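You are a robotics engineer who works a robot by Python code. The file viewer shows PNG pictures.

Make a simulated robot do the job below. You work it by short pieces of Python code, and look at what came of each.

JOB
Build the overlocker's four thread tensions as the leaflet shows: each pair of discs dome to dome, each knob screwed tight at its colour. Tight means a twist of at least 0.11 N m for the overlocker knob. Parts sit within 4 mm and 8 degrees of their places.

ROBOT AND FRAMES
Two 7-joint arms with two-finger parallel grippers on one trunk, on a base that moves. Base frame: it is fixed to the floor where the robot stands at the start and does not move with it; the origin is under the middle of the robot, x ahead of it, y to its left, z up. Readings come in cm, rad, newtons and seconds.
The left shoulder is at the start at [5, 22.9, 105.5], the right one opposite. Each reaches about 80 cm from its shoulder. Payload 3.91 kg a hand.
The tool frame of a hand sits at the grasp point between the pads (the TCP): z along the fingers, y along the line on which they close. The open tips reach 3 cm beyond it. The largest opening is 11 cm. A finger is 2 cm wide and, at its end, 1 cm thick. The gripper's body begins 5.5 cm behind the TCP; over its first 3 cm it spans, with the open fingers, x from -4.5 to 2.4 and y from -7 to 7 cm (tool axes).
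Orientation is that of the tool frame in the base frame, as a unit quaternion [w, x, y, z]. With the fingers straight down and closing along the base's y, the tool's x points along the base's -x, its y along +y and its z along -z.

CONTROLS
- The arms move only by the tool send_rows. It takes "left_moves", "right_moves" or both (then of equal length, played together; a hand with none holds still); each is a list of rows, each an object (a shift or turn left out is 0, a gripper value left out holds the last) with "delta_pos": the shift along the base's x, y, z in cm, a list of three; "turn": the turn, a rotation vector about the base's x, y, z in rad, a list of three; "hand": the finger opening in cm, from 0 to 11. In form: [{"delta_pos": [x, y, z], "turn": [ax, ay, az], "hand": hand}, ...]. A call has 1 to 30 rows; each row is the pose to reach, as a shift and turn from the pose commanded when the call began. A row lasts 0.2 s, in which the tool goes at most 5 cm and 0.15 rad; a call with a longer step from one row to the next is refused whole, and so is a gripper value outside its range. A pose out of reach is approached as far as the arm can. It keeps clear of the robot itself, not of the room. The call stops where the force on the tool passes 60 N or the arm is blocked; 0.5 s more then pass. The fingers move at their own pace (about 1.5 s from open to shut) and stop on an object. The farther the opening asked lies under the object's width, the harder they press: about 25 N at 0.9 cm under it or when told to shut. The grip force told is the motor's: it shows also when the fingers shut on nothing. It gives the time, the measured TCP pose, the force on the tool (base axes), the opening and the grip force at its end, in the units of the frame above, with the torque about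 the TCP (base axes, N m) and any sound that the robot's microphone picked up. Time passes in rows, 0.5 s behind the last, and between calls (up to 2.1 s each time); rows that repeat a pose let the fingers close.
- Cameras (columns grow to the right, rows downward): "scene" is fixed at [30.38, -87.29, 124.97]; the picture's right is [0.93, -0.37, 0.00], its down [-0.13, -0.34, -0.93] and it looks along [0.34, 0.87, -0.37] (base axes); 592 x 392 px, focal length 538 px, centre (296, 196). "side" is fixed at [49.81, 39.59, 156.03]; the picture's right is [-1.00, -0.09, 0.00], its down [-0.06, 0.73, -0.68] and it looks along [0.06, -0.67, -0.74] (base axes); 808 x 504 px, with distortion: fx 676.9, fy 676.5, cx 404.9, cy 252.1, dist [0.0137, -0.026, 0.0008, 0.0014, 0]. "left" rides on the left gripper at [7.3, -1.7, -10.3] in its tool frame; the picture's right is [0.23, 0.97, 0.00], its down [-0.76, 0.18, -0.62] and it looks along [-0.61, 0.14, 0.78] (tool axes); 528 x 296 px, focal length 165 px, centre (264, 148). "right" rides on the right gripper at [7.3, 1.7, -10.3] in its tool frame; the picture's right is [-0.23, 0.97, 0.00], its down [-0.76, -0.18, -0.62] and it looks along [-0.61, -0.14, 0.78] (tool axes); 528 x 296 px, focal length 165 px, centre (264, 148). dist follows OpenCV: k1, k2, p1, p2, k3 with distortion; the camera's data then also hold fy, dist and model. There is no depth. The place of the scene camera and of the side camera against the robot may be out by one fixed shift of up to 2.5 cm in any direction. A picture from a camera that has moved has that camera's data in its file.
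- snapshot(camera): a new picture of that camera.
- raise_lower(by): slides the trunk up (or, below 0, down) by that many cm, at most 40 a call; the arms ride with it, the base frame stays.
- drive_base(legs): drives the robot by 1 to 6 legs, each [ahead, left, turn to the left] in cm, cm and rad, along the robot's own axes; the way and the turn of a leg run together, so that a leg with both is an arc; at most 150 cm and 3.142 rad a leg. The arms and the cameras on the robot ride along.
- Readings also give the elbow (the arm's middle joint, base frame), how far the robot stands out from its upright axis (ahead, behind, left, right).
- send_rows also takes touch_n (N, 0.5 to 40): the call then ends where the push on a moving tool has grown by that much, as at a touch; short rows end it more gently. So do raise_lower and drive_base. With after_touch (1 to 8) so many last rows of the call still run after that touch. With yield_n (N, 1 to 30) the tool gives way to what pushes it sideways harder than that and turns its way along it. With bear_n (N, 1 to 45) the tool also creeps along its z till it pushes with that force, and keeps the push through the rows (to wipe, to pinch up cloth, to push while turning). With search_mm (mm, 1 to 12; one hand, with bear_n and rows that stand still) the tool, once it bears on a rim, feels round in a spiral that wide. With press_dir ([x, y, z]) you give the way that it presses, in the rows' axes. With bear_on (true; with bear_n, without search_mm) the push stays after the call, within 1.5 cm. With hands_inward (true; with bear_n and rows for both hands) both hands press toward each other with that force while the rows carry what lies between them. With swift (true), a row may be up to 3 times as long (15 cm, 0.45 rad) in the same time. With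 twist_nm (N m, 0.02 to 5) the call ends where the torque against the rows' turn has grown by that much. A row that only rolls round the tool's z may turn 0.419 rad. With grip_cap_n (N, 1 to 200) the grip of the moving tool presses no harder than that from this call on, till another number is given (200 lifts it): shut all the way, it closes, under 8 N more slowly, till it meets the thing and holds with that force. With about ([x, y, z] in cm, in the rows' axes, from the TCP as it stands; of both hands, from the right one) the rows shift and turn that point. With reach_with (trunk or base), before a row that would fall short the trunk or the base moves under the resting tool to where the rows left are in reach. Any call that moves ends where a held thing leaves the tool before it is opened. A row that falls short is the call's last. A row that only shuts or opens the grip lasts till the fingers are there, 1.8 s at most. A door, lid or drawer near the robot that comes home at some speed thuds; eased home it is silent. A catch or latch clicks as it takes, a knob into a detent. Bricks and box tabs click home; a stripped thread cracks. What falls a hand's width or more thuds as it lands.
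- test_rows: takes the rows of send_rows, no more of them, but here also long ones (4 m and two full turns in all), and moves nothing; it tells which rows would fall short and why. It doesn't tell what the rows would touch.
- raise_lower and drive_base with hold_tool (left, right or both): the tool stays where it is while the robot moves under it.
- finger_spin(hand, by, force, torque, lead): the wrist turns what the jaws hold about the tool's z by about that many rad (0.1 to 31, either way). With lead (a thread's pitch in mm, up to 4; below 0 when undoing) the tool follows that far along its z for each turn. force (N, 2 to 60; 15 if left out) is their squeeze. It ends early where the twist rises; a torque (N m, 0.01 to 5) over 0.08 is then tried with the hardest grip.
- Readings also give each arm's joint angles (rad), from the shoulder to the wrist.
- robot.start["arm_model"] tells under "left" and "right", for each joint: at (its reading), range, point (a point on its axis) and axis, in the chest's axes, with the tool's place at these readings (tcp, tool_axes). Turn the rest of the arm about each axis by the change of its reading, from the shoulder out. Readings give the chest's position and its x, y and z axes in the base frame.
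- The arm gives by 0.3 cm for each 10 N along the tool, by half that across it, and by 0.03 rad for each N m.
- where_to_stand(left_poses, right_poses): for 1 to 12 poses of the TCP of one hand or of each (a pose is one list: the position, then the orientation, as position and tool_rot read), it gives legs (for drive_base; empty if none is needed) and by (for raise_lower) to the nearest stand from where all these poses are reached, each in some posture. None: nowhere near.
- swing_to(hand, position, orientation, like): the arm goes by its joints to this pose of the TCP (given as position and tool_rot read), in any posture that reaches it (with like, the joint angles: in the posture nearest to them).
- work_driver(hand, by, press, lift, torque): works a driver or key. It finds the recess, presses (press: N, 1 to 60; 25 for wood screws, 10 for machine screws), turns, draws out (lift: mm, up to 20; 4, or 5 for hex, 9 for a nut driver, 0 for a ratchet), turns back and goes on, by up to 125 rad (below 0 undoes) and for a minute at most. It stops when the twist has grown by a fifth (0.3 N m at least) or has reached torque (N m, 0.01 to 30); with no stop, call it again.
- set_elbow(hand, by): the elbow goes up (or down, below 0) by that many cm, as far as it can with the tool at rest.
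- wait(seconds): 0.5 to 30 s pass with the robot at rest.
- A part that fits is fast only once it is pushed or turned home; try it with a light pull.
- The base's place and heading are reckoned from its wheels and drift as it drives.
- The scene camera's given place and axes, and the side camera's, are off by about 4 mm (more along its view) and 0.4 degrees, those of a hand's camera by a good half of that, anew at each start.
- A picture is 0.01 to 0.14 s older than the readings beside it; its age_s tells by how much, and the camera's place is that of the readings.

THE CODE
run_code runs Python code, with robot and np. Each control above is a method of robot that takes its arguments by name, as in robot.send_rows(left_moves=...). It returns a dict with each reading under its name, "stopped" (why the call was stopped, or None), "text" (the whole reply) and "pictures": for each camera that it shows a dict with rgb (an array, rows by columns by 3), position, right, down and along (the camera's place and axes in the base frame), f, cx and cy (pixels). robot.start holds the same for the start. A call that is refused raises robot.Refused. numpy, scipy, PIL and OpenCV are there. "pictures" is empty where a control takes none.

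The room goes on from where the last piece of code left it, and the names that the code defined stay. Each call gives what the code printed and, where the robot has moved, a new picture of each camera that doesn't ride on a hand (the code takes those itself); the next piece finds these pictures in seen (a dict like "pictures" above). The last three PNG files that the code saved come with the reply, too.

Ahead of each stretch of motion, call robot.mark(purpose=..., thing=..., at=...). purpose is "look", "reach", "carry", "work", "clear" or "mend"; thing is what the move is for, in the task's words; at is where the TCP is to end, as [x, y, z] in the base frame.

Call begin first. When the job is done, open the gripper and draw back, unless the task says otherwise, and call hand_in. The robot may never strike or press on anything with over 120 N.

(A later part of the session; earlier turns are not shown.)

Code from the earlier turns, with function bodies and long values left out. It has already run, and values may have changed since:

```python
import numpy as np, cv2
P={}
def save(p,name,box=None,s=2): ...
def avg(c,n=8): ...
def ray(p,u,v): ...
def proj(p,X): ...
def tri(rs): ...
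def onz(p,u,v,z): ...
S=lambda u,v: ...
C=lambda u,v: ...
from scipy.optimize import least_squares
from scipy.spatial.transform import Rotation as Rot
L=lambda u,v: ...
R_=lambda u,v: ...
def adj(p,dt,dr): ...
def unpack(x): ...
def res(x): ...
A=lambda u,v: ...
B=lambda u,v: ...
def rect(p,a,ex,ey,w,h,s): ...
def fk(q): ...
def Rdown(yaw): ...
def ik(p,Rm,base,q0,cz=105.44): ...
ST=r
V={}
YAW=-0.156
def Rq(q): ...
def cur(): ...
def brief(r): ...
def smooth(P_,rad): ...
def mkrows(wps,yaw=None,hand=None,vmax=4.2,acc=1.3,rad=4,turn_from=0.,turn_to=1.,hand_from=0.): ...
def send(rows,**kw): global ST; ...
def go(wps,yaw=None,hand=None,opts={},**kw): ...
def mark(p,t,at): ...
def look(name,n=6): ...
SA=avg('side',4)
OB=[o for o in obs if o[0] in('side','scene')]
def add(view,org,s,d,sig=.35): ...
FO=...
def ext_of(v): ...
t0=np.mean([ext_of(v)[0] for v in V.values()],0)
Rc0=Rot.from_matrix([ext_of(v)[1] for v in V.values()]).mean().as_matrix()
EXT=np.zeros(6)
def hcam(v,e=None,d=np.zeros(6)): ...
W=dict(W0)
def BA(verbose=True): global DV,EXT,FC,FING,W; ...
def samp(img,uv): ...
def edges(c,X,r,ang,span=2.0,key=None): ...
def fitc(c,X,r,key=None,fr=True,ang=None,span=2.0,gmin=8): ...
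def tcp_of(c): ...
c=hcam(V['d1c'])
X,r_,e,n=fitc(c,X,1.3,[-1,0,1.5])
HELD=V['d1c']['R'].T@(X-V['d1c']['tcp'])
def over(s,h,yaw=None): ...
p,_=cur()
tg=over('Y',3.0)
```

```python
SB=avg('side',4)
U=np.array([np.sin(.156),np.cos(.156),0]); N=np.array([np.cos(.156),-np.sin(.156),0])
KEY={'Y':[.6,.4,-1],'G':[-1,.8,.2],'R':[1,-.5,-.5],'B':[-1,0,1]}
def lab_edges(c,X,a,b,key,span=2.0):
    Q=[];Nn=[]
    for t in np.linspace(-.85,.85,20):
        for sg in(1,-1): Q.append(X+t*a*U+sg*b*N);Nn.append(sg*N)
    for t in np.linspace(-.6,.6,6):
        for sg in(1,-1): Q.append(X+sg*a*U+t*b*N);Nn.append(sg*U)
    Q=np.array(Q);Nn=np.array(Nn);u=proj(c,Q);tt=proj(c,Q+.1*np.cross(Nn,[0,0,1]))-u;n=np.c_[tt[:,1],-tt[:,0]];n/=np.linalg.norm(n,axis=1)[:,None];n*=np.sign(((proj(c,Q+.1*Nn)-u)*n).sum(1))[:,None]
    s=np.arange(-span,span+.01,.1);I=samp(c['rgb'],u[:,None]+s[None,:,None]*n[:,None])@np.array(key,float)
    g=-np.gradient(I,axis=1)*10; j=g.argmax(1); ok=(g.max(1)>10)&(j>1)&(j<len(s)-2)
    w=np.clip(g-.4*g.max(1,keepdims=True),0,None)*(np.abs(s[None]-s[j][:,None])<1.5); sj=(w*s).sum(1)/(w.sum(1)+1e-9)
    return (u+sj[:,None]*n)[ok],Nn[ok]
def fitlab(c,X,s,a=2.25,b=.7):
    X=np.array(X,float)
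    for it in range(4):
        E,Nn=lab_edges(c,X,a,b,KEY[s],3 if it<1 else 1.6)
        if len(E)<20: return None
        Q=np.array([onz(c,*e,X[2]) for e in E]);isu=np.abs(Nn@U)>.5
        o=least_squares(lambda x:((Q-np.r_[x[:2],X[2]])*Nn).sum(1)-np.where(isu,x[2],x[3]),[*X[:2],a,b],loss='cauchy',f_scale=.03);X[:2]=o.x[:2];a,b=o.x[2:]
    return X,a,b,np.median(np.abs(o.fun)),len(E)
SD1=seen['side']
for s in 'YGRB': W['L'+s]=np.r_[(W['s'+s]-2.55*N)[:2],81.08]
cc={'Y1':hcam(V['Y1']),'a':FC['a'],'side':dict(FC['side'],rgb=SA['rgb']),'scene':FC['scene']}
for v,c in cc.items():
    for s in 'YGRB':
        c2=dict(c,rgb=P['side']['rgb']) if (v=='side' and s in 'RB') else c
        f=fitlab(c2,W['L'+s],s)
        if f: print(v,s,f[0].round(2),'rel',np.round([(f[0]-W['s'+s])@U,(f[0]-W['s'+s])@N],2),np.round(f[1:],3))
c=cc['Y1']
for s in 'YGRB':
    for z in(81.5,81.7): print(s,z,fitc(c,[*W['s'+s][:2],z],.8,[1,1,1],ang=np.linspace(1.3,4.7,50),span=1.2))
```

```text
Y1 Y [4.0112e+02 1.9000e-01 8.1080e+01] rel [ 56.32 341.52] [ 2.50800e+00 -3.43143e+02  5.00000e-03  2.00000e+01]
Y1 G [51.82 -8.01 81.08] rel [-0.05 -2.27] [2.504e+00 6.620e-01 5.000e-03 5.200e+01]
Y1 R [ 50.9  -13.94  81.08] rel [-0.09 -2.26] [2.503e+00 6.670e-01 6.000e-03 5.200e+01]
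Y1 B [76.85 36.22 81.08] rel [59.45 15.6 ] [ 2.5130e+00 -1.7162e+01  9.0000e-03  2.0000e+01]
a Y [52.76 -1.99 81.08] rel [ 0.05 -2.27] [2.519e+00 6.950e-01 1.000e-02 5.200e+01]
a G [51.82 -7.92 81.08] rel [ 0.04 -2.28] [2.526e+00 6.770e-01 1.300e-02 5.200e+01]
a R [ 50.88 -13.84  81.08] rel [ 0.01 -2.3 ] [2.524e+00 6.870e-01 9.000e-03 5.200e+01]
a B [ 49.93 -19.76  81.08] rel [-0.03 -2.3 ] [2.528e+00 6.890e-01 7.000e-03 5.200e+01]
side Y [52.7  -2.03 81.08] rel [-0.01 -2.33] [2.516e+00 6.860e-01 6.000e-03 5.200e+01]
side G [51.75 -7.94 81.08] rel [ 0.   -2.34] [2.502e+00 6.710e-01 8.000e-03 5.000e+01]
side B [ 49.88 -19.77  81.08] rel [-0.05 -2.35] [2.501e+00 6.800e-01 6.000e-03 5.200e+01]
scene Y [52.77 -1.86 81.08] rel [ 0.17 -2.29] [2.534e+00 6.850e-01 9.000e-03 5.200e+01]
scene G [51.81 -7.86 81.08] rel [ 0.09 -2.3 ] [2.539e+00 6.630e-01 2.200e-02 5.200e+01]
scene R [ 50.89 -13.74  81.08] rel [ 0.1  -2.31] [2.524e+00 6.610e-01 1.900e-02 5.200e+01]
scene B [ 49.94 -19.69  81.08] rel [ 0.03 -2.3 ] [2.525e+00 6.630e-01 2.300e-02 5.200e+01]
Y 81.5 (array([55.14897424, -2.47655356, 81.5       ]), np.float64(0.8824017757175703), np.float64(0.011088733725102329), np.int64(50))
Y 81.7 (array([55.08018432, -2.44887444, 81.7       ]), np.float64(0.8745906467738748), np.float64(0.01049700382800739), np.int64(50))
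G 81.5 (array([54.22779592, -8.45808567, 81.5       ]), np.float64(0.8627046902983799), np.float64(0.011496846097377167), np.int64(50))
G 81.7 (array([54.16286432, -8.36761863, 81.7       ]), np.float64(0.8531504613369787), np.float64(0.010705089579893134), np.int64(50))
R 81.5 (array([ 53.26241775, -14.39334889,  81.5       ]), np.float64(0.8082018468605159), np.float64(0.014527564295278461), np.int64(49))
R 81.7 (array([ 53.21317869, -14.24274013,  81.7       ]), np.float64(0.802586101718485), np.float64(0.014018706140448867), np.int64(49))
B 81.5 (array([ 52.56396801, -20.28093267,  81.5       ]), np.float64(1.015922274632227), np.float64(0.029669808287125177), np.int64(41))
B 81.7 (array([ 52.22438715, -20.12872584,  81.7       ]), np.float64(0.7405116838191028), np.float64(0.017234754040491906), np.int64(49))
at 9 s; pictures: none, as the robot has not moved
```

```python
for s in 'YGRB': W['L'+s]=np.r_[(W['s'+s]-2.3*N)[:2],81.08]
def addlabs(v,c,which='YGRB',sig=.12):
    for s in which:
        f=fitlab(c,W['L'+s],s,2.5,.67)
        if f and f[4]>40 and f[3]<.03: OB.append((v,'L'+s,tuple(proj(c,f[0])[0]),sig))
        else: print('no',v,s)
addlabs('Y1',cc['Y1']);addlabs('a',cc['a']);addlabs('scene',cc['scene'],sig=.25);addlabs('side',dict(FC['side'],rgb=SD1['rgb']))
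add('Y1',(130,45),8,{'sG':(639,603),'sR':(251,675),'sYb':(1072,400),'sGb':(700,483),'sRb':(352,562),'w1':(1318,512)},.3)
add('d1g',(200,70),10,{'d1':(633,551),'d2':(77,656),'f1':(741,964),'c2':(884,117)},.25)
def BA(verbose=True):
    global EXT,W,FC,FING,PAN
    st=['s'+s for s in 'YGRB']+['s'+s+'b' for s in 'YGRB']+['L'+s for s in 'YGRB']
    nm=sorted({o[1] for o in OB}-set(st)); hv=sorted({o[0] for o in OB}-{'side','scene'}); n1=24+6*len(hv); n0=n1+9
    def un(x):
        c={k:adj(P[k],x[:3]+x[3+6*i:6+6*i],x[6+6*i:9+6*i]) for i,k in enumerate(['scene','side'])}
        for i,k in enumerate(hv): c[k]=hcam(V[k],x[15:21],x[24+6*i:30+6*i])
        X=dict(zip(nm,x[n0:].reshape(-1,3))); ox,oy,th,pit,zl,zb,zt,lv,lu=x[n1:n0]; u=np.array([np.sin(th),np.cos(th)]);n=np.array([u[1],-u[0]])
        for i,s in enumerate('YGRB'):
            q=np.array([ox,oy])-i*pit*u; X['s'+s]=np.r_[q,zt];X['s'+s+'b']=np.r_[q,zb];X['L'+s]=np.r_[q+lv*n+lu*u,zl]
        return c,X
    tool=dict(V['a'],tcp=np.zeros(3),R=np.eye(3)); by={v:[o for o in OB if o[0]==v] for v in hv+['side','scene']}
    def rs(x):
        c,X=un(x); r=[x[:3]/2,x[3:6]/.35,x[6:9]/.007,x[9:12]/.35,x[12:15]/.007,x[15:18]/.2,x[18:21]/.004,(x[21:24]-[.9,3,0])/[.2,.3,.1],[x[n0-1]/.02,(x[n1+3]-6)/.01]]
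        for i in range(len(hv)): r+=[x[24+6*i:27+6*i]/.05,x[27+6*i:30+6*i]/.0015]
        for v,oo in by.items(): r.append(((proj(c[v],np.array([X[o[1]] for o in oo]))-np.array([o[2] for o in oo]))/np.array([o[3] for o in oo])[:,None]).ravel())
        tc=hcam(tool,x[15:21])
        for v,(sx,sy),w,uv in FO: r.append((proj(tc,[sx*x[21],sy*(w/2+x[23]),x[22]])[0]-uv)/.5)
        return np.concatenate(r)
    x0=np.r_[np.zeros(21),.9,3,0,np.zeros(6*len(hv)),55,-2.38,.156,6,81.08,81.7,85.35,-2.3,0,np.concatenate([W[k] for k in nm])]
    o=least_squares(rs,x0,loss='soft_l1',f_scale=1.5,x_scale='jac'); c,X=un(o.x); W.update(X); EXT=o.x[15:21]; FC=c; FING=o.x[21:24]; PAN=o.x[n1:n0]
    sd=np.sqrt(np.diag(np.linalg.inv(o.jac.T@o.jac)))
    print('cost',round(o.cost,1),'n',len(o.fun),'ext',EXT.round(3),'sd',sd[15:21].round(3),'fing',FING.round(2),'\npanel',PAN.round(3),sd[n1:n0].round(3))
    for i,k in enumerate(hv): print(k,o.x[24+6*i:30+6*i].round(3))
    if verbose: print({k:X[k].round(2).tolist() for k in nm})
    for v,k,uv,s in OB:
        e=proj(c[v],X[k])[0]-uv
        if np.abs(e).max()>2.3*s: print('  resid',v,k,e.round(2))
BA()
```

```text
no side G
no side B
cost 51.2 n 354 ext [ 0.128  0.161 -0.008  0.    -0.001 -0.003] sd [0.077 0.038 0.17  0.002 0.002 0.002] fing [0.91 3.01 0.07] 
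panel [ 5.5029e+01 -2.3870e+00  1.5500e-01  5.9970e+00  8.1077e+01  8.1641e+01
  8.5294e+01 -2.3220e+00  5.0000e-03] [0.075 0.047 0.002 0.009 0.18  0.181 0.18  0.015 0.013]
Y1 [ 0.002  0.045 -0.007  0.001 -0.    -0.001]
a [-0.009 -0.026  0.02  -0.001 -0.     0.003]
d1g [-0.015 -0.064 -0.003 -0.    -0.    -0.   ]
d1h [ 0.022  0.038 -0.01   0.001 -0.    -0.001]
{'b1': [79.14, -2.13, 80.35], 'b2': [68.83, -31.9, 80.29], 'c1': [83.33, 0.7, 78.69], 'c2': [67.74, 3.16, 78.78], 'c3': [61.31, -38.15, 78.69], 'cone': [53.93, -32.59, 88.76], 'd1': [70.05, 0.06, 80.03], 'd2': [69.24, -5.1, 79.96], 'd3': [68.43, -10.2, 80.01], 'd4': [67.65, -15.34, 79.94], 'd5': [66.8, -20.52, 79.94], 'd6': [66.02, -25.64, 79.96], 'd7': [65.22, -30.82, 79.91], 'd8': [64.43, -35.95, 79.94], 'f1': [75.15, -0.75, 80.06], 'f2': [74.39, -5.93, 79.99], 'f3': [73.57, -11.01, 80.06], 'f4': [72.76, -16.16, 80.03], 'g1': [71.16, -26.44, 81.16], 'g2': [69.58, -36.7, 81.2], 'kb': [77.54, -18.97, 80.46], 'kg': [74.98, -32.22, 80.48], 'kr': [77.4, -7.38, 80.43], 'ky': [75.37, -25.24, 80.53], 'p1': [71.95, -21.28, 79.78], 'p2': [70.35, -31.57, 79.82], 'pc': [46.42, -23.67, 80.54], 'w1': [58.46, 0.61, 80.99], 'w2': [51.16, 1.76, 81.09], 'w3': [47.35, -22.95, 80.97], 'w4': [54.55, -23.96, 81.09]}
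  resid scene LG [-0.35 -1.28]
  resid Y1 sR [-0.46  0.93]
at 9 s; pictures: none, as the robot has not moved
```

```python
def locate(v,verbose=True):
    d=np.zeros(6)
    for it in range(3):
        c=hcam(v,None,d); D=[]
        for s in 'YGRB':
            E,Nn=lab_edges(c,W['L'+s],2.505,.667,KEY[s],3.5 if it==0 else 1.6)
            if len(E): D.append((E,Nn,np.repeat(W['L'+s][None],len(E),0)))
        E,Nn,X=[np.concatenate(a) for a in zip(*D)]; half=np.where(np.abs(Nn@U)>.5,2.505,.667)
        def f(d):
            c=hcam(v,None,d); r=(E[:,:1]-c['cx'])/c['f']*c['right']+(E[:,1:]-c['cy'])/c['f']*c['down']+c['along']; Q=c['position']+r*((X[:,2]-c['position'][2])/r[:,2])[:,None]
            return np.r_[(((Q-X)*Nn).sum(1)-half)/.04,d[:3]/.07,d[3:]/.0015]
        o=least_squares(f,d,loss='soft_l1',x_scale=[.05]*3+[.001]*3); d=o.x
    if verbose: print('  loc',d.round(3),'n',len(E),'med',round(np.median(np.abs(o.fun[:-6]))*.04,3))
    v['true']=v['tcp']+d[:3]; v['Rt']=Rot.from_rotvec(d[3:]).as_matrix()@v['R']; v['cam']=hcam(v,None,d); return v
def toolcam(v): return hcam(dict(v,tcp=np.zeros(3),R=np.eye(3)))
def aimerr(v,s):
    h=v['true']+v['Rt']@HELD; return W['s'+s]-h
v=locate(V['Y1']); print('hole',onz(toolcam(v),263.5,123.75,2.43),'rim',fitc(toolcam(v),HELD,1.3,fr=False,span=1.2)); print(fitc(toolcam(V['d1c']),HELD,1.3,[-1,0,1.5],fr=False)); e=aimerr(v,'Y'); print(e)
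HELD=np.array([0.12,0,2.53])
p,_=cur(); go([p+[e[0],e[1],e[2]+.55]],acc=.7)
v=locate(look('Y2')); print(aimerr(v,'Y')); save(v,'b.png',(215,60,315,150),12)
```

```text
loc [ 0.003  0.042 -0.004  0.001 -0.    -0.002] n 208 med 0.005
hole [0.14633585 0.01478129 2.43      ] rim (array([ 0.12609888, -0.00653396,  2.53      ]), 1.3, np.float64(0.01018829238877339), np.int64(70))
(array([ 0.12175182, -0.00527339,  2.53      ]), 1.3, np.float64(0.011412893295719706), np.int64(50))
[ 0.05201584  0.03966648 -3.13162546]
t 10.0 stop None p [55.16, -2.4, 88.26] rot [ 0.     0.002 -0.162] F [0.4, 0.3, 0.4] T [0.01, 0.01, 0.0] w 2.5 g 18.4 q [ 1.64  0.83 -1.59  2.17 -1.51  1.57 -1.39]
   ["right joints allow a turn about the tool's z of: [4.363, -1.571]"]
  loc [ 0.024 -0.052  0.052  0.001 -0.    -0.001] n 208 med 0.007
[-0.03265284  0.04381956 -0.48751253]
at 10 s; pictures: scene, side, b.png
```

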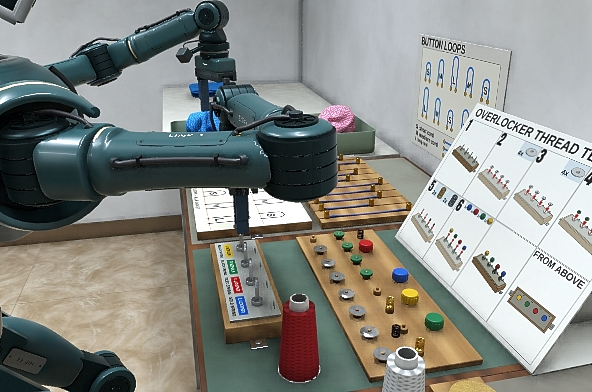

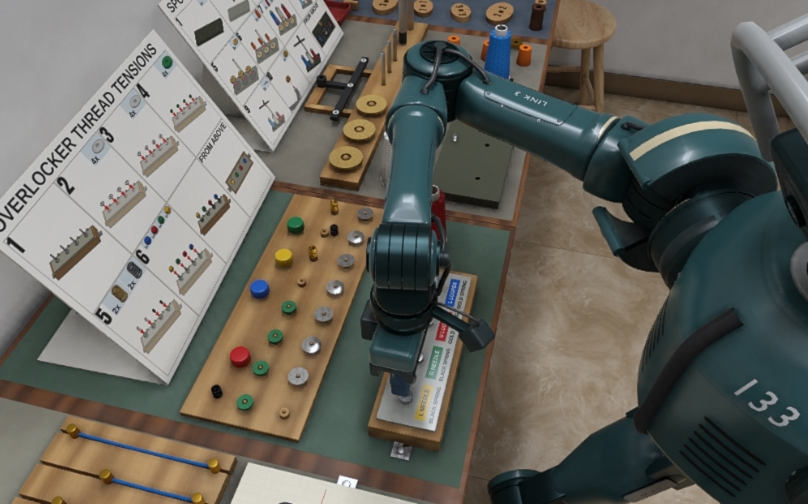

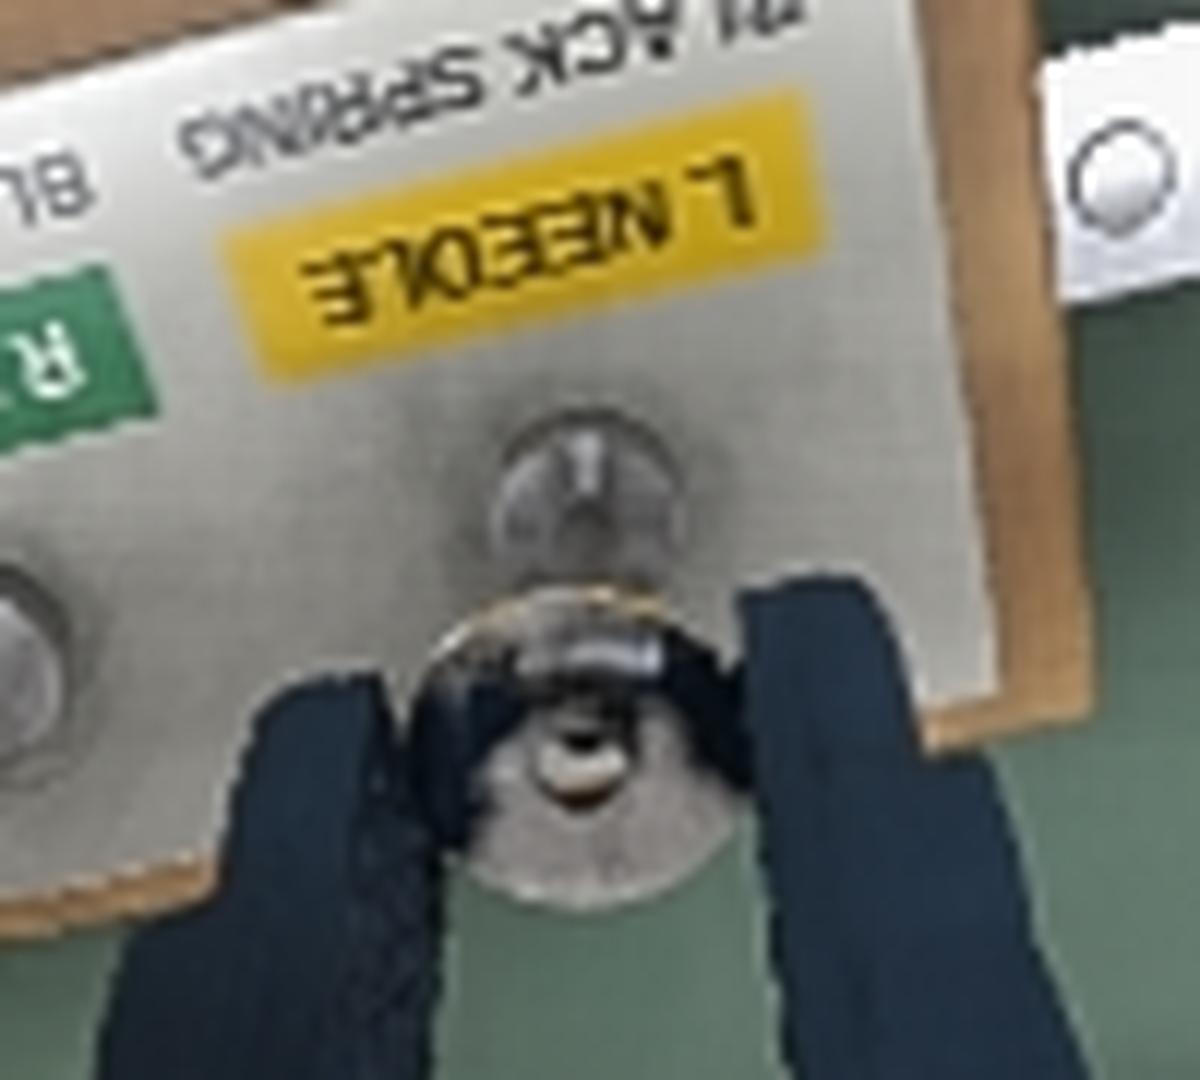

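```python
def down(exy,dz,touch=3,first=.12,step=.48):
    rows=[{'delta_pos':[float(exy[0]),float(exy[1]),-first]}]; z=first
    for s in [.25,.35]+[step]*30:
        if z>=dz-1e-6: break
        z=min(dz,z+s); rows.append({'delta_pos':[float(exy[0]),float(exy[1]),-float(z)]})
    return send(rows,touch_n=touch)
e=aimerr(v,'Y'); zr=(v['true']+v['Rt']@HELD)[2]
down(e[:2],zr-81.8)
v=locate(look('Y3')); print(aimerr(v,'Y'),fitc(toolcam(v),HELD,1.3,fr=False,span=1.2)); save(v,'b.png',(215,60,315,150),12)
```

```text
t 12.7 stop stopped in row 10 (right hand): the force on the tool changed by as much as was asked; the commanded pose now lies on the row's line, as far along as the tool got p [55.08, -2.29, 84.51] rot [ 0.     0.002 -0.162] F [0.9, 0.0, 0.0] T [-0.01, 0.02, 0.0] w 2.5 g 18.8 q [ 1.57  0.82 -1.64  2.16 -1.61  1.51 -1.39]
   ["right joints allow a turn about the tool's z of: [4.363, -1.571]", "stopped in row 10 (right hand): the force on the tool changed by as much as was asked; the commanded pose now lies on the row's line, as far along as the tool got"]
  loc [ 0.131 -0.084 -0.019  0.001 -0.001 -0.001] n 208 med 0.007
[-0.06018249 -0.03624706  3.33353544] (array([ 0.12955788, -0.01126711,  2.53      ]), 1.3, np.float64(0.018975275499962363), np.int64(65))
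at 13 s; pictures: scene, side, b.png
```

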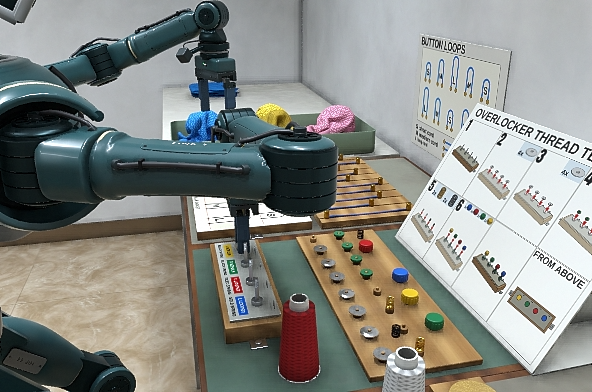

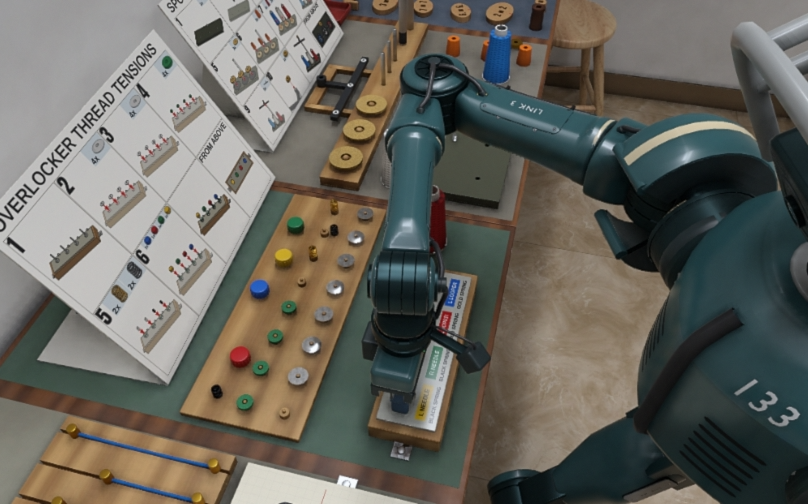

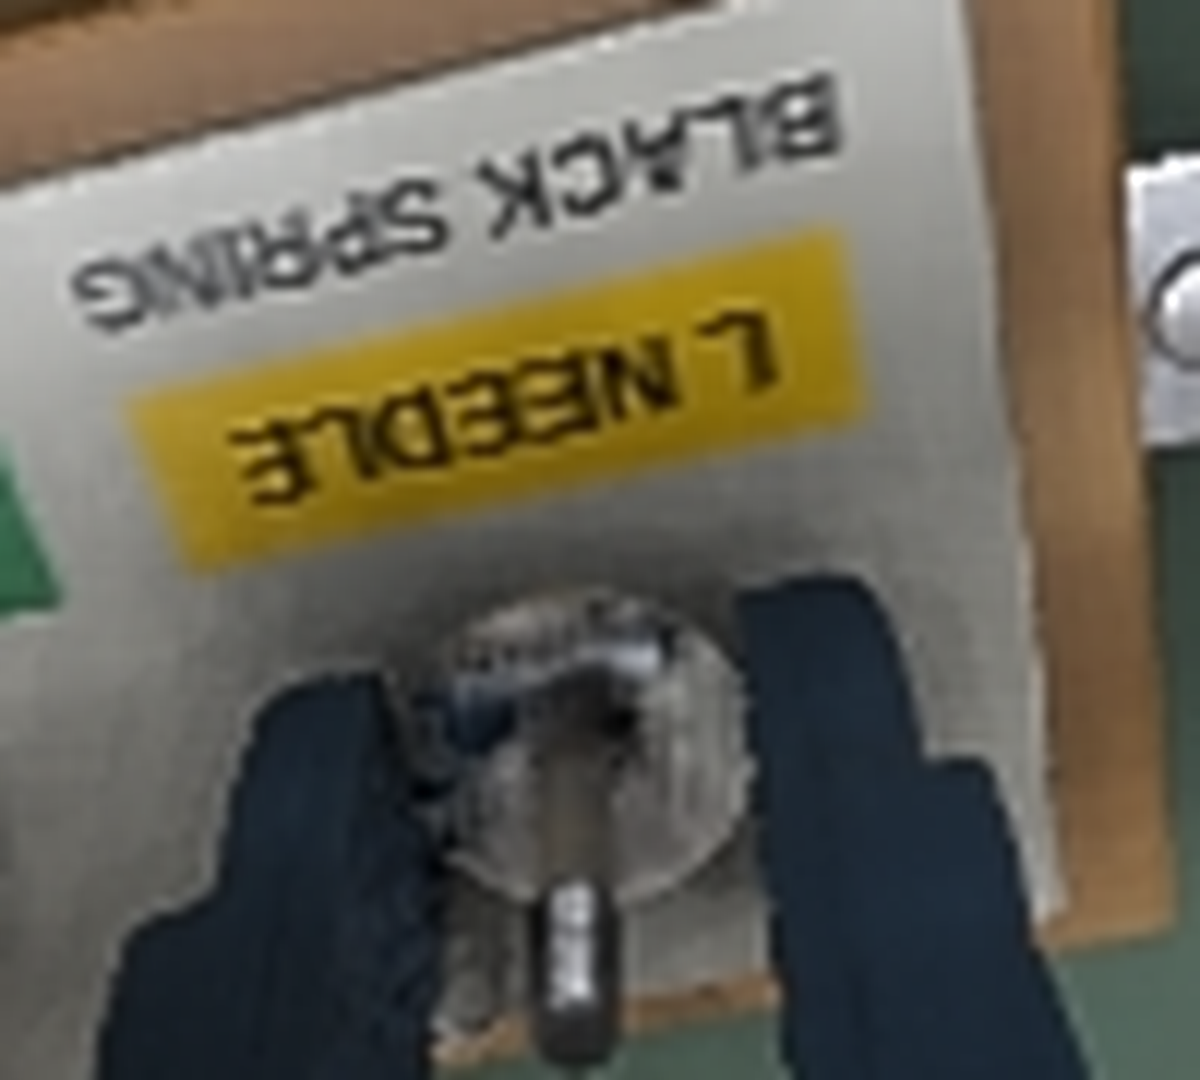

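```python
def settrue(v): ST['right_position']=[float(a) for a in v['true']]
_mk=mkrows
def mkrows(wps,yaw=None,hand=None,**kw):
    rows=_mk(wps,yaw,hand,**kw)
    if np.linalg.norm(rows[-1]['turn'])<.012:
        for r in rows: r['turn']=[0.,0.,0.]
    return rows
def release(thing,opening):
    p,_=cur(); mark('clear',thing,p); keep=ST['right_position']; send([{'hand':opening}]); ST['right_position']=keep
def fetch(k,thing,z,opening,yaw=None,lift=88.8,xy=None):
    p,_=cur(); tg=np.r_[W[k][:2] if xy is None else xy,z]; mark('reach',thing,tg)
    go([[p[0],p[1],max(lift,p[2]+1)+.7],[tg[0],tg[1],z+5.5],tg],yaw=yaw,hand=opening,rad=3.5,acc=1.0,turn_from=.15,turn_to=.85,hand_from=.15)
def grip(k,shut,zrim,r,key=None):
    global HELD
    v=look(k+'o',3); X,r1,e,n=fitc(hcam(v),[*W[k][:2],zrim],r,key,span=2.5); t=v['R'].T@(X-v['tcp']); print('  before grip',t.round(2),round(r1,2),round(e,3),n)
    assert abs(t[0])<.35 and abs(t[1])<.35
    send([{'hand':shut}]); v=look(k+'c',4); zt=t[2]
    X,r1,e,n=fitc(toolcam(v),[t[0],0,zt],r,key,fr=False,span=1.5); HELD=X; print('  held',X.round(3),round(e,3),n)
def carry(s,thing,h=.6,zend=82.,yaw=None):
    p,_=cur(); tg=over(s,h,yaw); mark('carry',thing,over(s,zend-W['s'+s][2],yaw))
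    d=(p-tg)*[1,1,0]; d/=np.linalg.norm(d)
    go([[p[0],p[1],p[2]+5],tg+d*5+[0,0,1.8],tg+[0,0,1.5],tg],yaw=yaw,rad=3,acc=1.0,turn_from=.15,turn_to=.8)
    v=locate(look('h'+s)); settrue(v); return v
settrue(v); release('lower tension disc',3.8)
fetch('d3','lower tension disc',82.25,3.8)
grip('d3',1.8,79.72,1.3,[-1,0,1.5])
v=carry('G','lower tension disc'); print(aimerr(v,'G'),fitc(toolcam(v),HELD,1.3,fr=False,span=1.2)); save(v,'b.png',(215,60,360,150),10)
```

```text
t 14.1 stop None p [55.23, -2.3, 84.47] rot [ 0.     0.002 -0.162] F [0.6, -0.3, 0.2] T [-0.02, 0.03, 0.05] w 3.82 g 0.0 q [ 1.57  0.82 -1.64  2.16 -1.61  1.51 -1.39]
   ["right joints allow a turn about the tool's z of: [4.363, -1.571]"]
t 16.4 stop None p [68.34, -10.23, 82.4] rot [ 0.     0.002 -0.162] F [-0.5, -1.1, 0.8] T [-0.03, -0.02, -0.05] w 3.82 g 0.0 q [ 1.49  0.93 -1.62  1.73 -1.64  1.47 -1.92]
   ["right joints allow a turn about the tool's z of: [4.887, -1.047]"]
  before grip [-0.1  -0.02  2.68] 1.32 0.016 69
t 17.5 stop None p [68.27, -10.21, 82.31] rot [ 0.     0.002 -0.162] F [0.8, -0.1, 0.0] T [-0.02, 0.0, 0.01] w 2.52 g 19.5 q [ 1.49  0.93 -1.62  1.73 -1.64  1.47 -1.92]
   ["right joints allow a turn about the tool's z of: [4.887, -1.047]"]
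  held [-0.2   -0.027  2.68 ] 0.027 49
t 19.8 stop None p [54.04, -8.24, 88.69] rot [ 0.     0.002 -0.162] F [0.5, 1.0, -0.2] T [0.0, -0.02, -0.02] w 2.52 g 19.5 q [ 1.63  1.04 -1.56  2.29 -1.51  1.6  -1.48]
   ["right joints allow a turn about the tool's z of: [4.363, -1.396]"]
  loc [ 0.022  0.033 -0.101  0.    -0.    -0.001] n 208 med 0.006
[-0.14522325 -0.04689626 -0.61431751] (array([-0.19719075, -0.03572439,  2.67980036]), 1.3, np.float64(0.01886543887407366), np.int64(69))
at 20 s; pictures: scene, side, b.png
```

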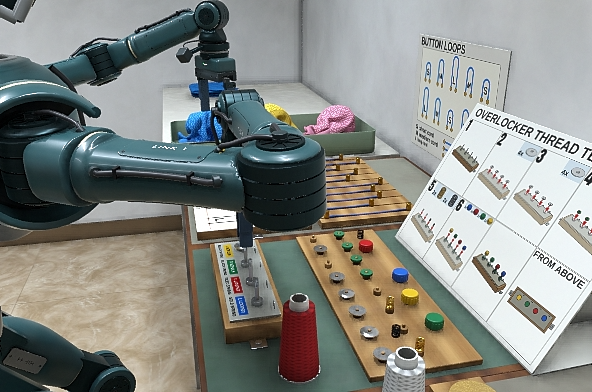

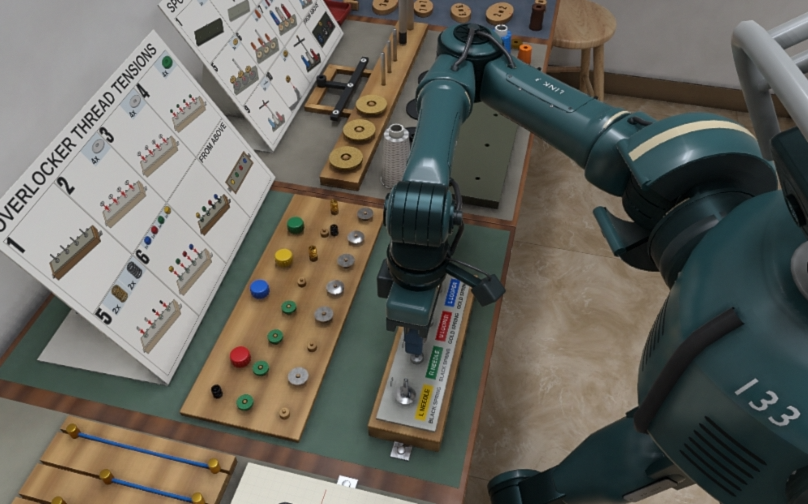

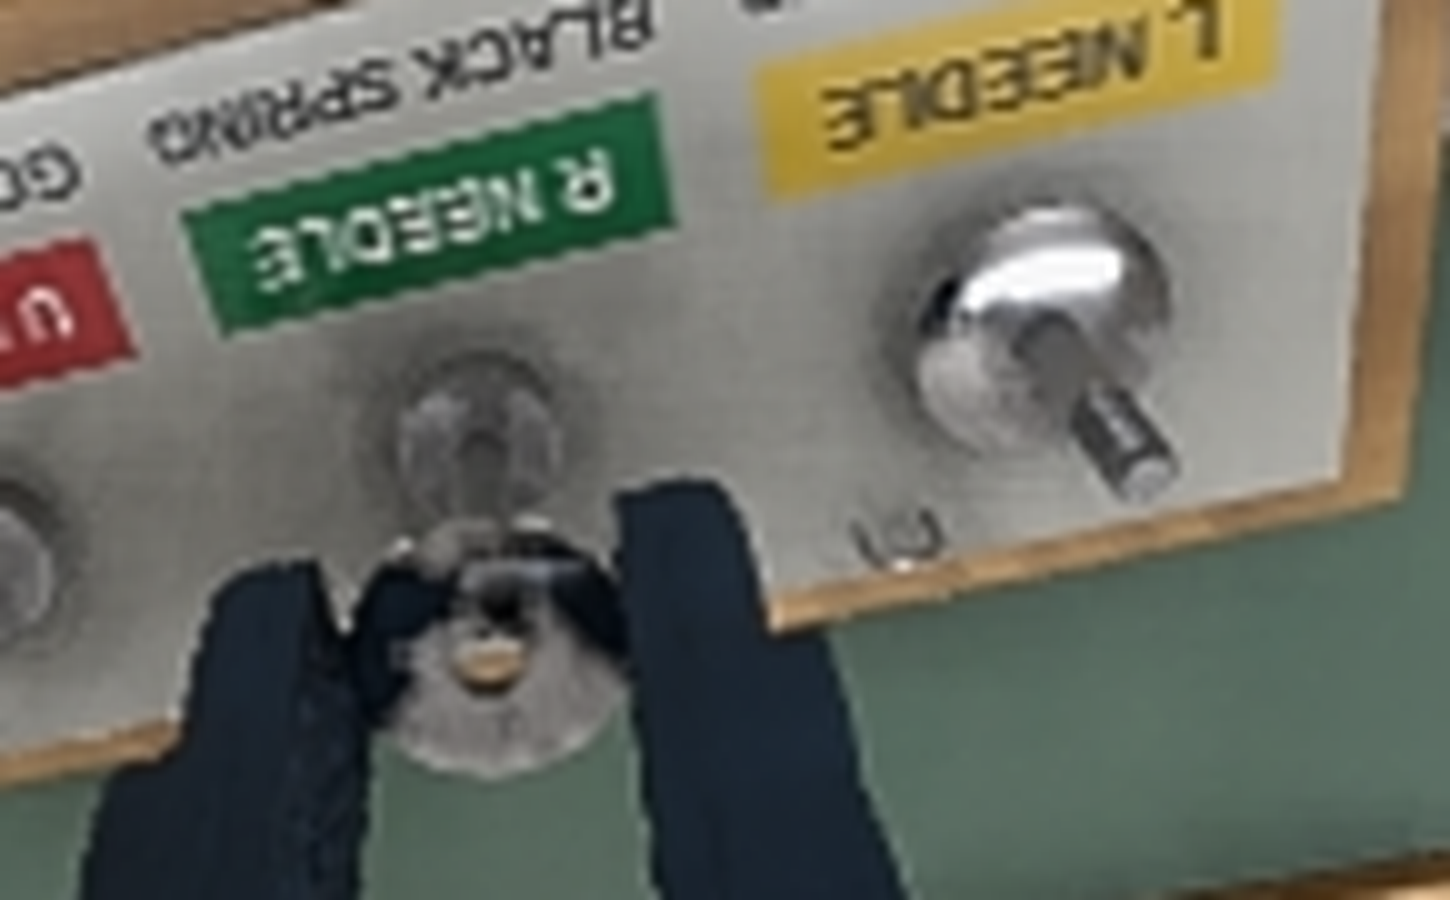

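```python
def camz(v): return v['position'][2]-10.3
print([round(camz(V[k]),2) for k in('d3o','d3c')])
HELD=fitc(toolcam(v),[-.14,0,2.57],1.3,fr=False,span=1.2)[0]; print(HELD)
def insert(s,zend,touch=3,r=None,key=None):
    v=V['h'+s]; e=aimerr(v,s); print('  aim',e.round(3)); assert np.abs(e[:2]).max()<.4
    zr=(v['true']+v['Rt']@HELD)[2]
    rows_first=.1
    down(e[:2],zr-zend,touch=touch,first=rows_first)
    v=locate(look('i'+s,4)); settrue(v); h=v['true']+v['Rt']@HELD; print('  part at',(h-W['s'+s])[:2].round(3),'z',h[2].round(2),'want',zend)
    return v,h[2]
v,z=insert('G',81.85); save(v,'b.png',(215,60,360,150),10)
```

```text
[np.float64(82.27), np.float64(82.27)]
[-0.12733254 -0.01820709  2.57      ]
  aim [-0.075 -0.068 -0.724]
t 22.2 stop None p [53.88, -8.29, 84.57] rot [ 0.002  0.    -0.162] F [0.4, 2.4, 1.3] T [0.07, -0.03, 0.01] w 2.52 g 19.5 q [ 1.53  1.05 -1.61  2.3  -1.64  1.52 -1.48]
   ["right joints allow a turn about the tool's z of: [4.363, -1.396]"]
  loc [ 0.142 -0.06  -0.118  0.    -0.001 -0.   ] n 208 med 0.005
  part at [ 0.041 -0.071] z 81.88 want 81.85
at 22 s; pictures: scene, side, b.png
```

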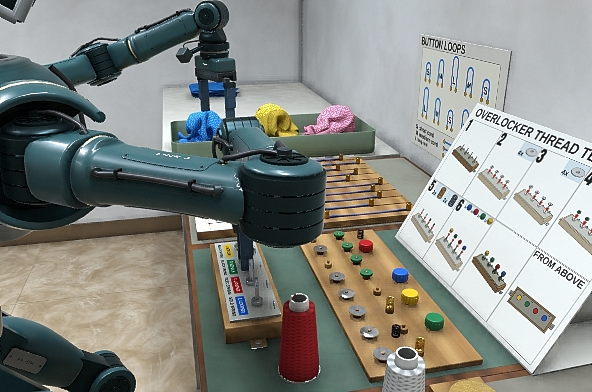

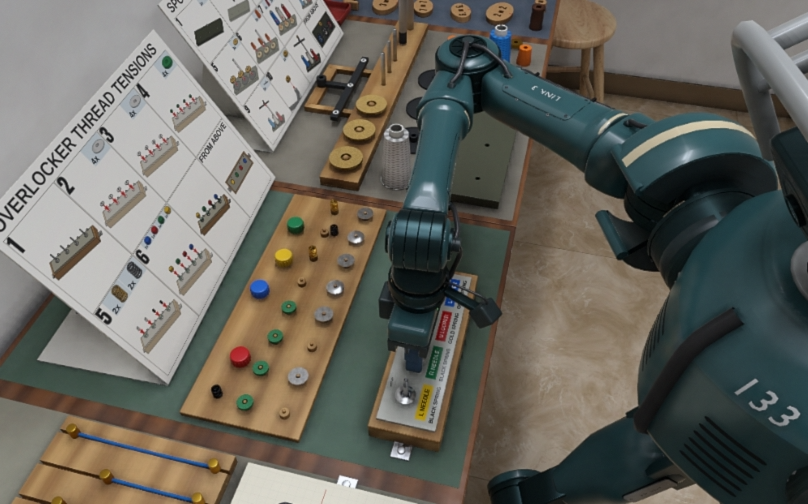

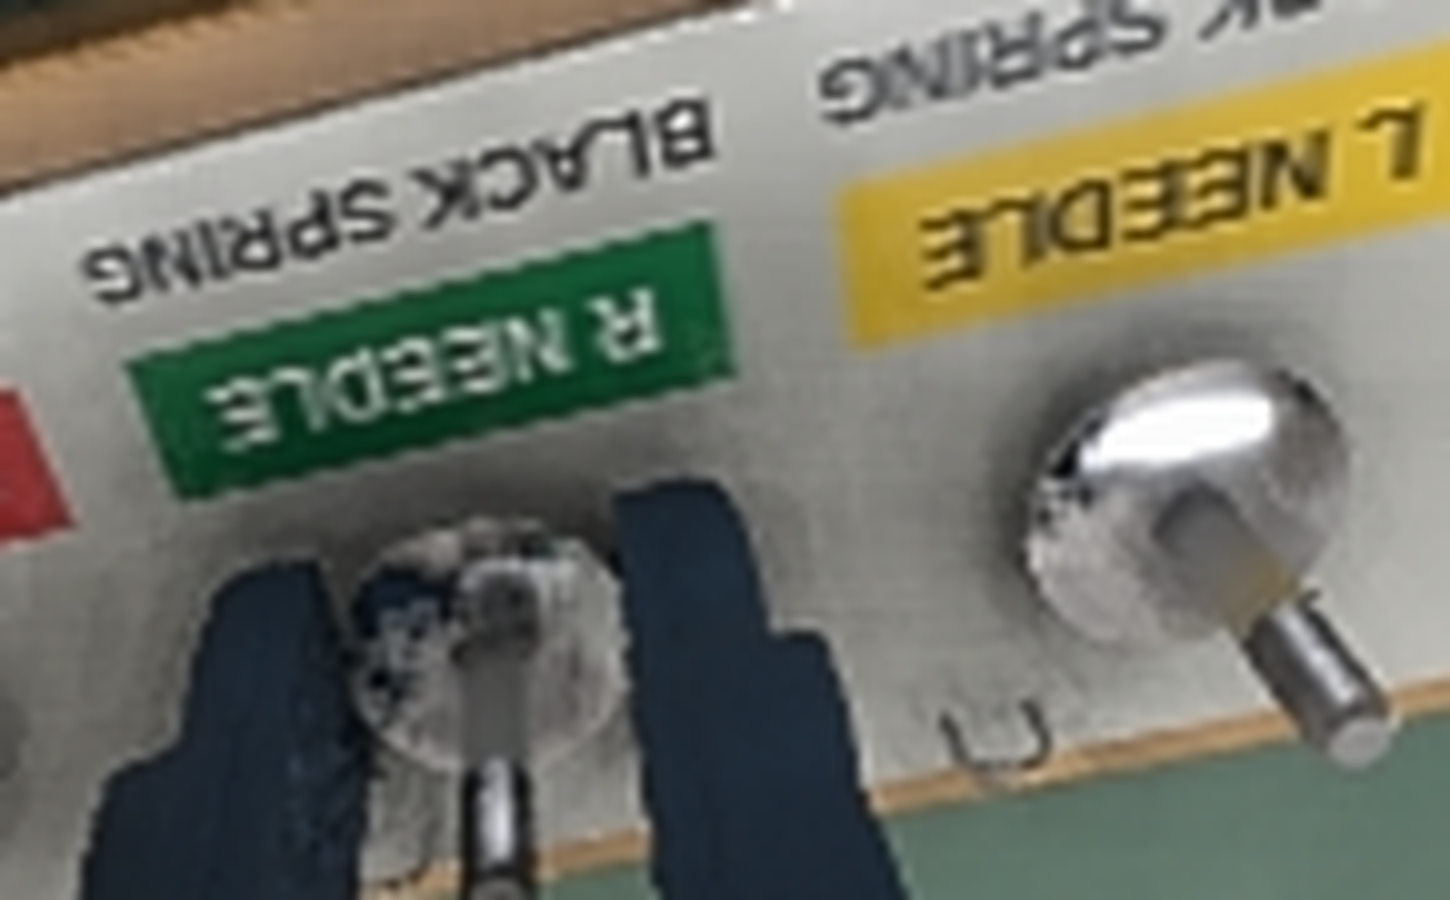

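```python
print((proj(V['hG']['cam'],W['sY'])-[215,60])*10,(1145,478),(proj(V['iG']['cam'],W['sY'])-[215,60])*10,(1360,742))
print('tip',tri([ray(V['hG']['cam'],215+114.5,60+47.8),ray(V['iG']['cam'],215+136.0,60+74.2),ray(FC['side'],360+321/7,255+873/7)]),W['sY'])
def grip(k,shut,zrim,r,key=None,zcmd=None):
    global HELD
    v=look(k+'o',3); z1=v['tcp'][2]; v['tcp'][2]=np.mean([z1,camz(v),zcmd]); X,r1,e,n=fitc(hcam(v),[*W[k][:2],zrim],r,key,span=2.5); t=v['R'].T@(X-v['tcp']); print('  before grip',t.round(2),round(r1,2),round(e,3),n)
    assert abs(t[0])<.35 and abs(t[1])<.35
    send([{'hand':shut}]); v=look(k+'c',4); zs=[z1,camz(V[k+'o']),v['tcp'][2],camz(v),zcmd]; zt=np.mean(zs)-zrim; print('  z',np.round(zs,2))
    ST['right_position']=[*np.mean([v['tcp'][:2],V[k+'o']['tcp'][:2]],0),np.mean(zs)]
    X,r1,e,n=fitc(toolcam(v),[t[0],0,zt],r,key,fr=False,span=1.5); HELD=X; print('  held',X.round(3),round(e,3),n)
release('lower tension disc',3.8)
fetch('d5','lower tension disc',82.25,3.8)
grip('d5',1.8,79.70,1.3,[-1,0,1.5],82.25)
v=carry('R','lower tension disc'); print(aimerr(v,'R'),fitc(toolcam(v),HELD,1.3,fr=False,span=1.2)); save(v,'b.png',(215,60,360,150),10)
```

```text
[[1143.67755791  471.82984897]] (1145, 478) [[1353.75866124  730.25347529]] (1360, 742)
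tip (array([55.06828979, -2.37944254, 85.34880027]), [0.02, 0.02, 0.02]) [55.02910551 -2.38681769 85.2944302 ]
t 22.7 stop None p [53.92, -8.38, 84.32] rot [ 0.002  0.    -0.162] F [-0.2, -0.7, -0.5] T [0.0, 0.01, 0.0] w 3.83 g 0.0 q [ 1.53  1.05 -1.62  2.3  -1.64  1.52 -1.48]
   ["right joints allow a turn about the tool's z of: [4.363, -1.396]"]
t 25.4 stop None p [66.69, -20.54, 82.19] rot [ 0.002  0.    -0.162] F [0.4, 0.3, -0.2] T [0.0, 0.01, -0.02] w 3.83 g 0.1 q [ 1.45  1.22 -1.58  1.83 -1.64  1.46 -2.12]
   ["right joints allow a turn about the tool's z of: [5.061, -0.873]"]
  before grip [-0.14 -0.06  2.49] 1.32 0.011 70
t 26.1 stop None p [66.69, -20.56, 82.18] rot [ 0.002  0.    -0.162] F [-0.1, 0.5, 0.1] T [-0.01, -0.04, 0.0] w 2.54 g 19.5 q [ 1.45  1.22 -1.58  1.83 -1.64  1.46 -2.12]
   ["right joints allow a turn about the tool's z of: [5.061, -0.873]"]
  z [82.19 82.12 82.18 82.11 82.25]
  held [-0.17  -0.031  2.47 ] 0.017 49
t 28.3 stop None p [53.18, -14.13, 88.43] rot [ 0.002  0.    -0.164] F [0.1, 0.3, -0.1] T [-0.01, 0.01, 0.04] w 2.51 g 20.0 q [ 1.52  1.29 -1.47  2.37 -1.54  1.62 -1.64]
   ["right joints allow a turn about the tool's z of: [4.538, -1.222]"]
  loc [ 0.003 -0.086 -0.09  -0.001 -0.     0.   ] n 208 med 0.006
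[-0.16420544  0.03497538 -0.57527766] (array([-0.16784673, -0.02111214,  2.47      ]), 1.3, np.float64(0.022782457253933464), np.int64(69))
at 28 s; pictures: scene, side, b.png
```

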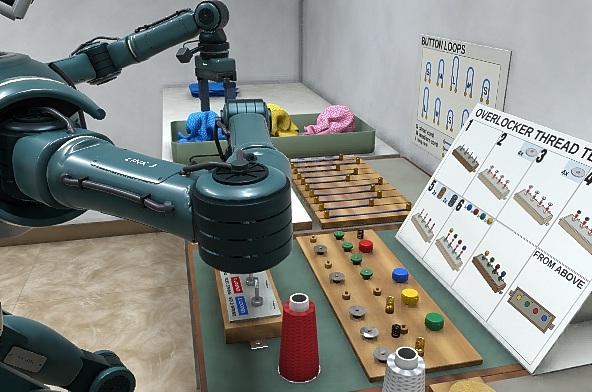

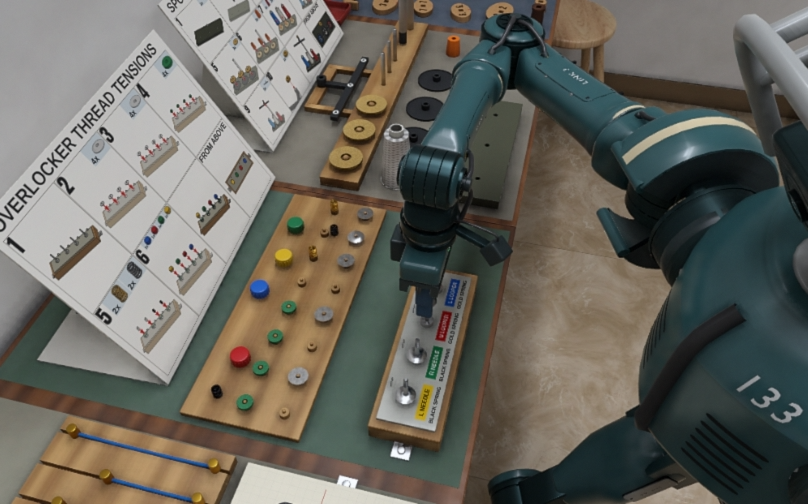

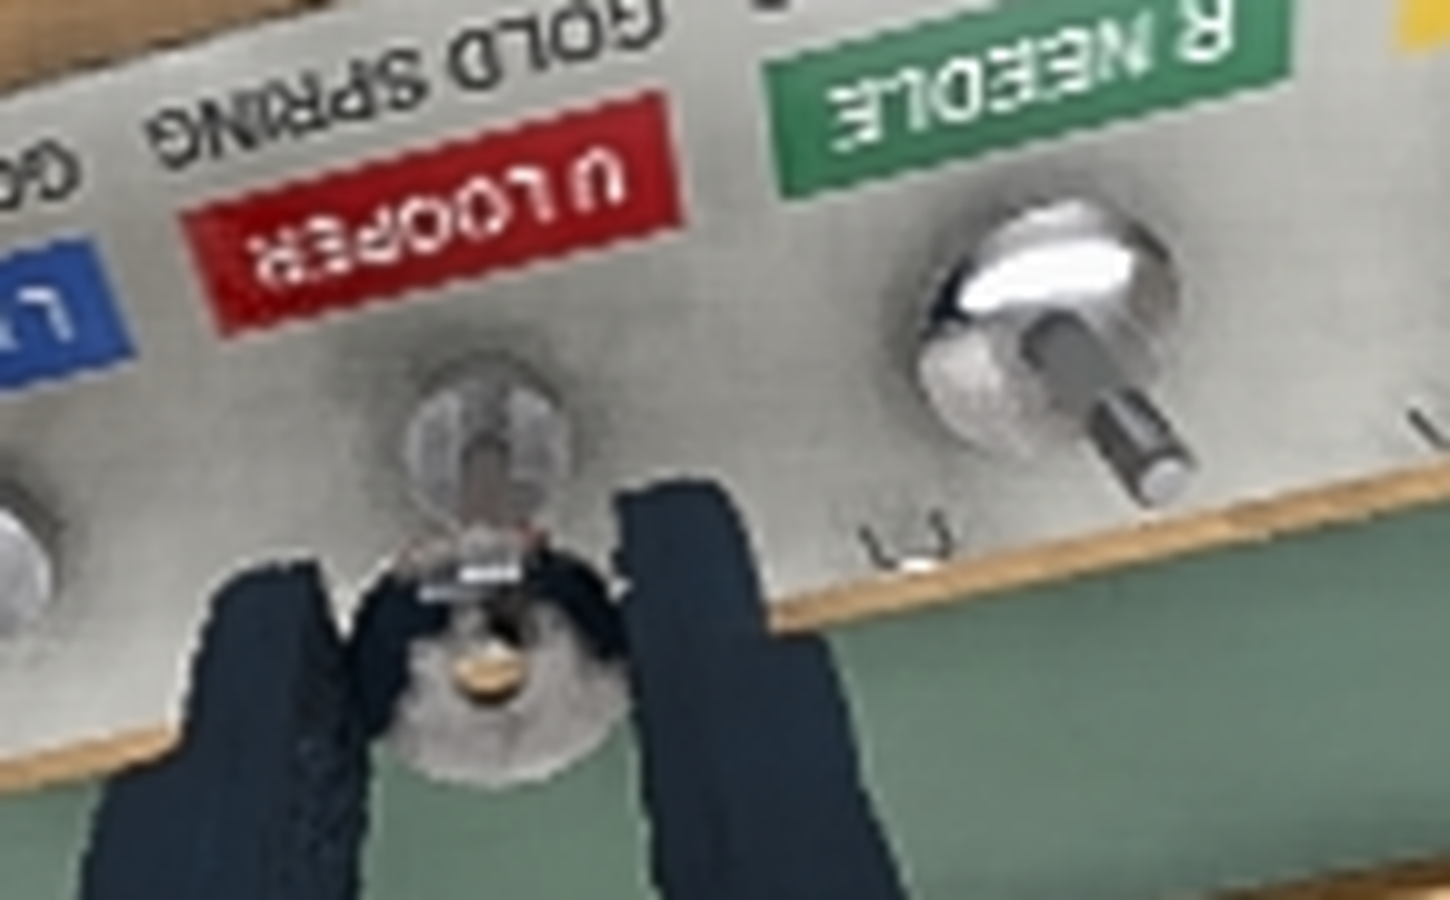

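```python
for s in 'YGRB': W['s'+s]=W['s'+s]+[.03,.005,.055]
print((proj(V['hR']['cam'],W['sG'])-[215,60])*10,(1166,480))
v,z=insert('R',81.85); save(v,'a.png',(215,60,360,150),7)
assert z<82.1
release('lower tension disc',3.8)
fetch('d7','lower tension disc',82.25,3.8,xy=W['d7'][:2]+[.08,0])
grip('d7',1.8,79.70,1.3,[-1,0,1.5],82.25)
v=carry('B','lower tension disc'); print(aimerr(v,'B'),fitc(toolcam(v),HELD,1.3,fr=False,span=1.2)); save(v,'b.png',(215,60,360,150),10)
```

```text
[[1164.51720237  480.80860518]] (1166, 480)
  aim [-0.134  0.04  -0.52 ]
t 29.6 stop stopped in row 4 (right hand): the force on the tool changed by as much as was asked; the commanded pose now lies on the row's line, as far along as the tool got p [53.0, -14.13, 87.86] rot [ 0.002  0.    -0.162] F [0.0, -0.5, -0.2] T [-0.02, 0.0, -0.01] w 2.51 g 20.4 q [ 1.51  1.29 -1.47  2.38 -1.56  1.61 -1.64]
   ["right joints allow a turn about the tool's z of: [4.538, -1.222]", "stopped in row 4 (right hand): the force on the tool changed by as much as was asked; the commanded pose now lies on the row's line, as far along as the tool got"]
  loc [ 0.041 -0.024 -0.033 -0.001 -0.    -0.001] n 208 med 0.005
  part at [-0.007  0.023] z 85.36 want 81.85
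Traceback (most recent call last):
  File "code24", line 5, in <module>
    assert z<82.1
           ^^^^^^
AssertionError
at 30 s; pictures: scene, side, a.png
```

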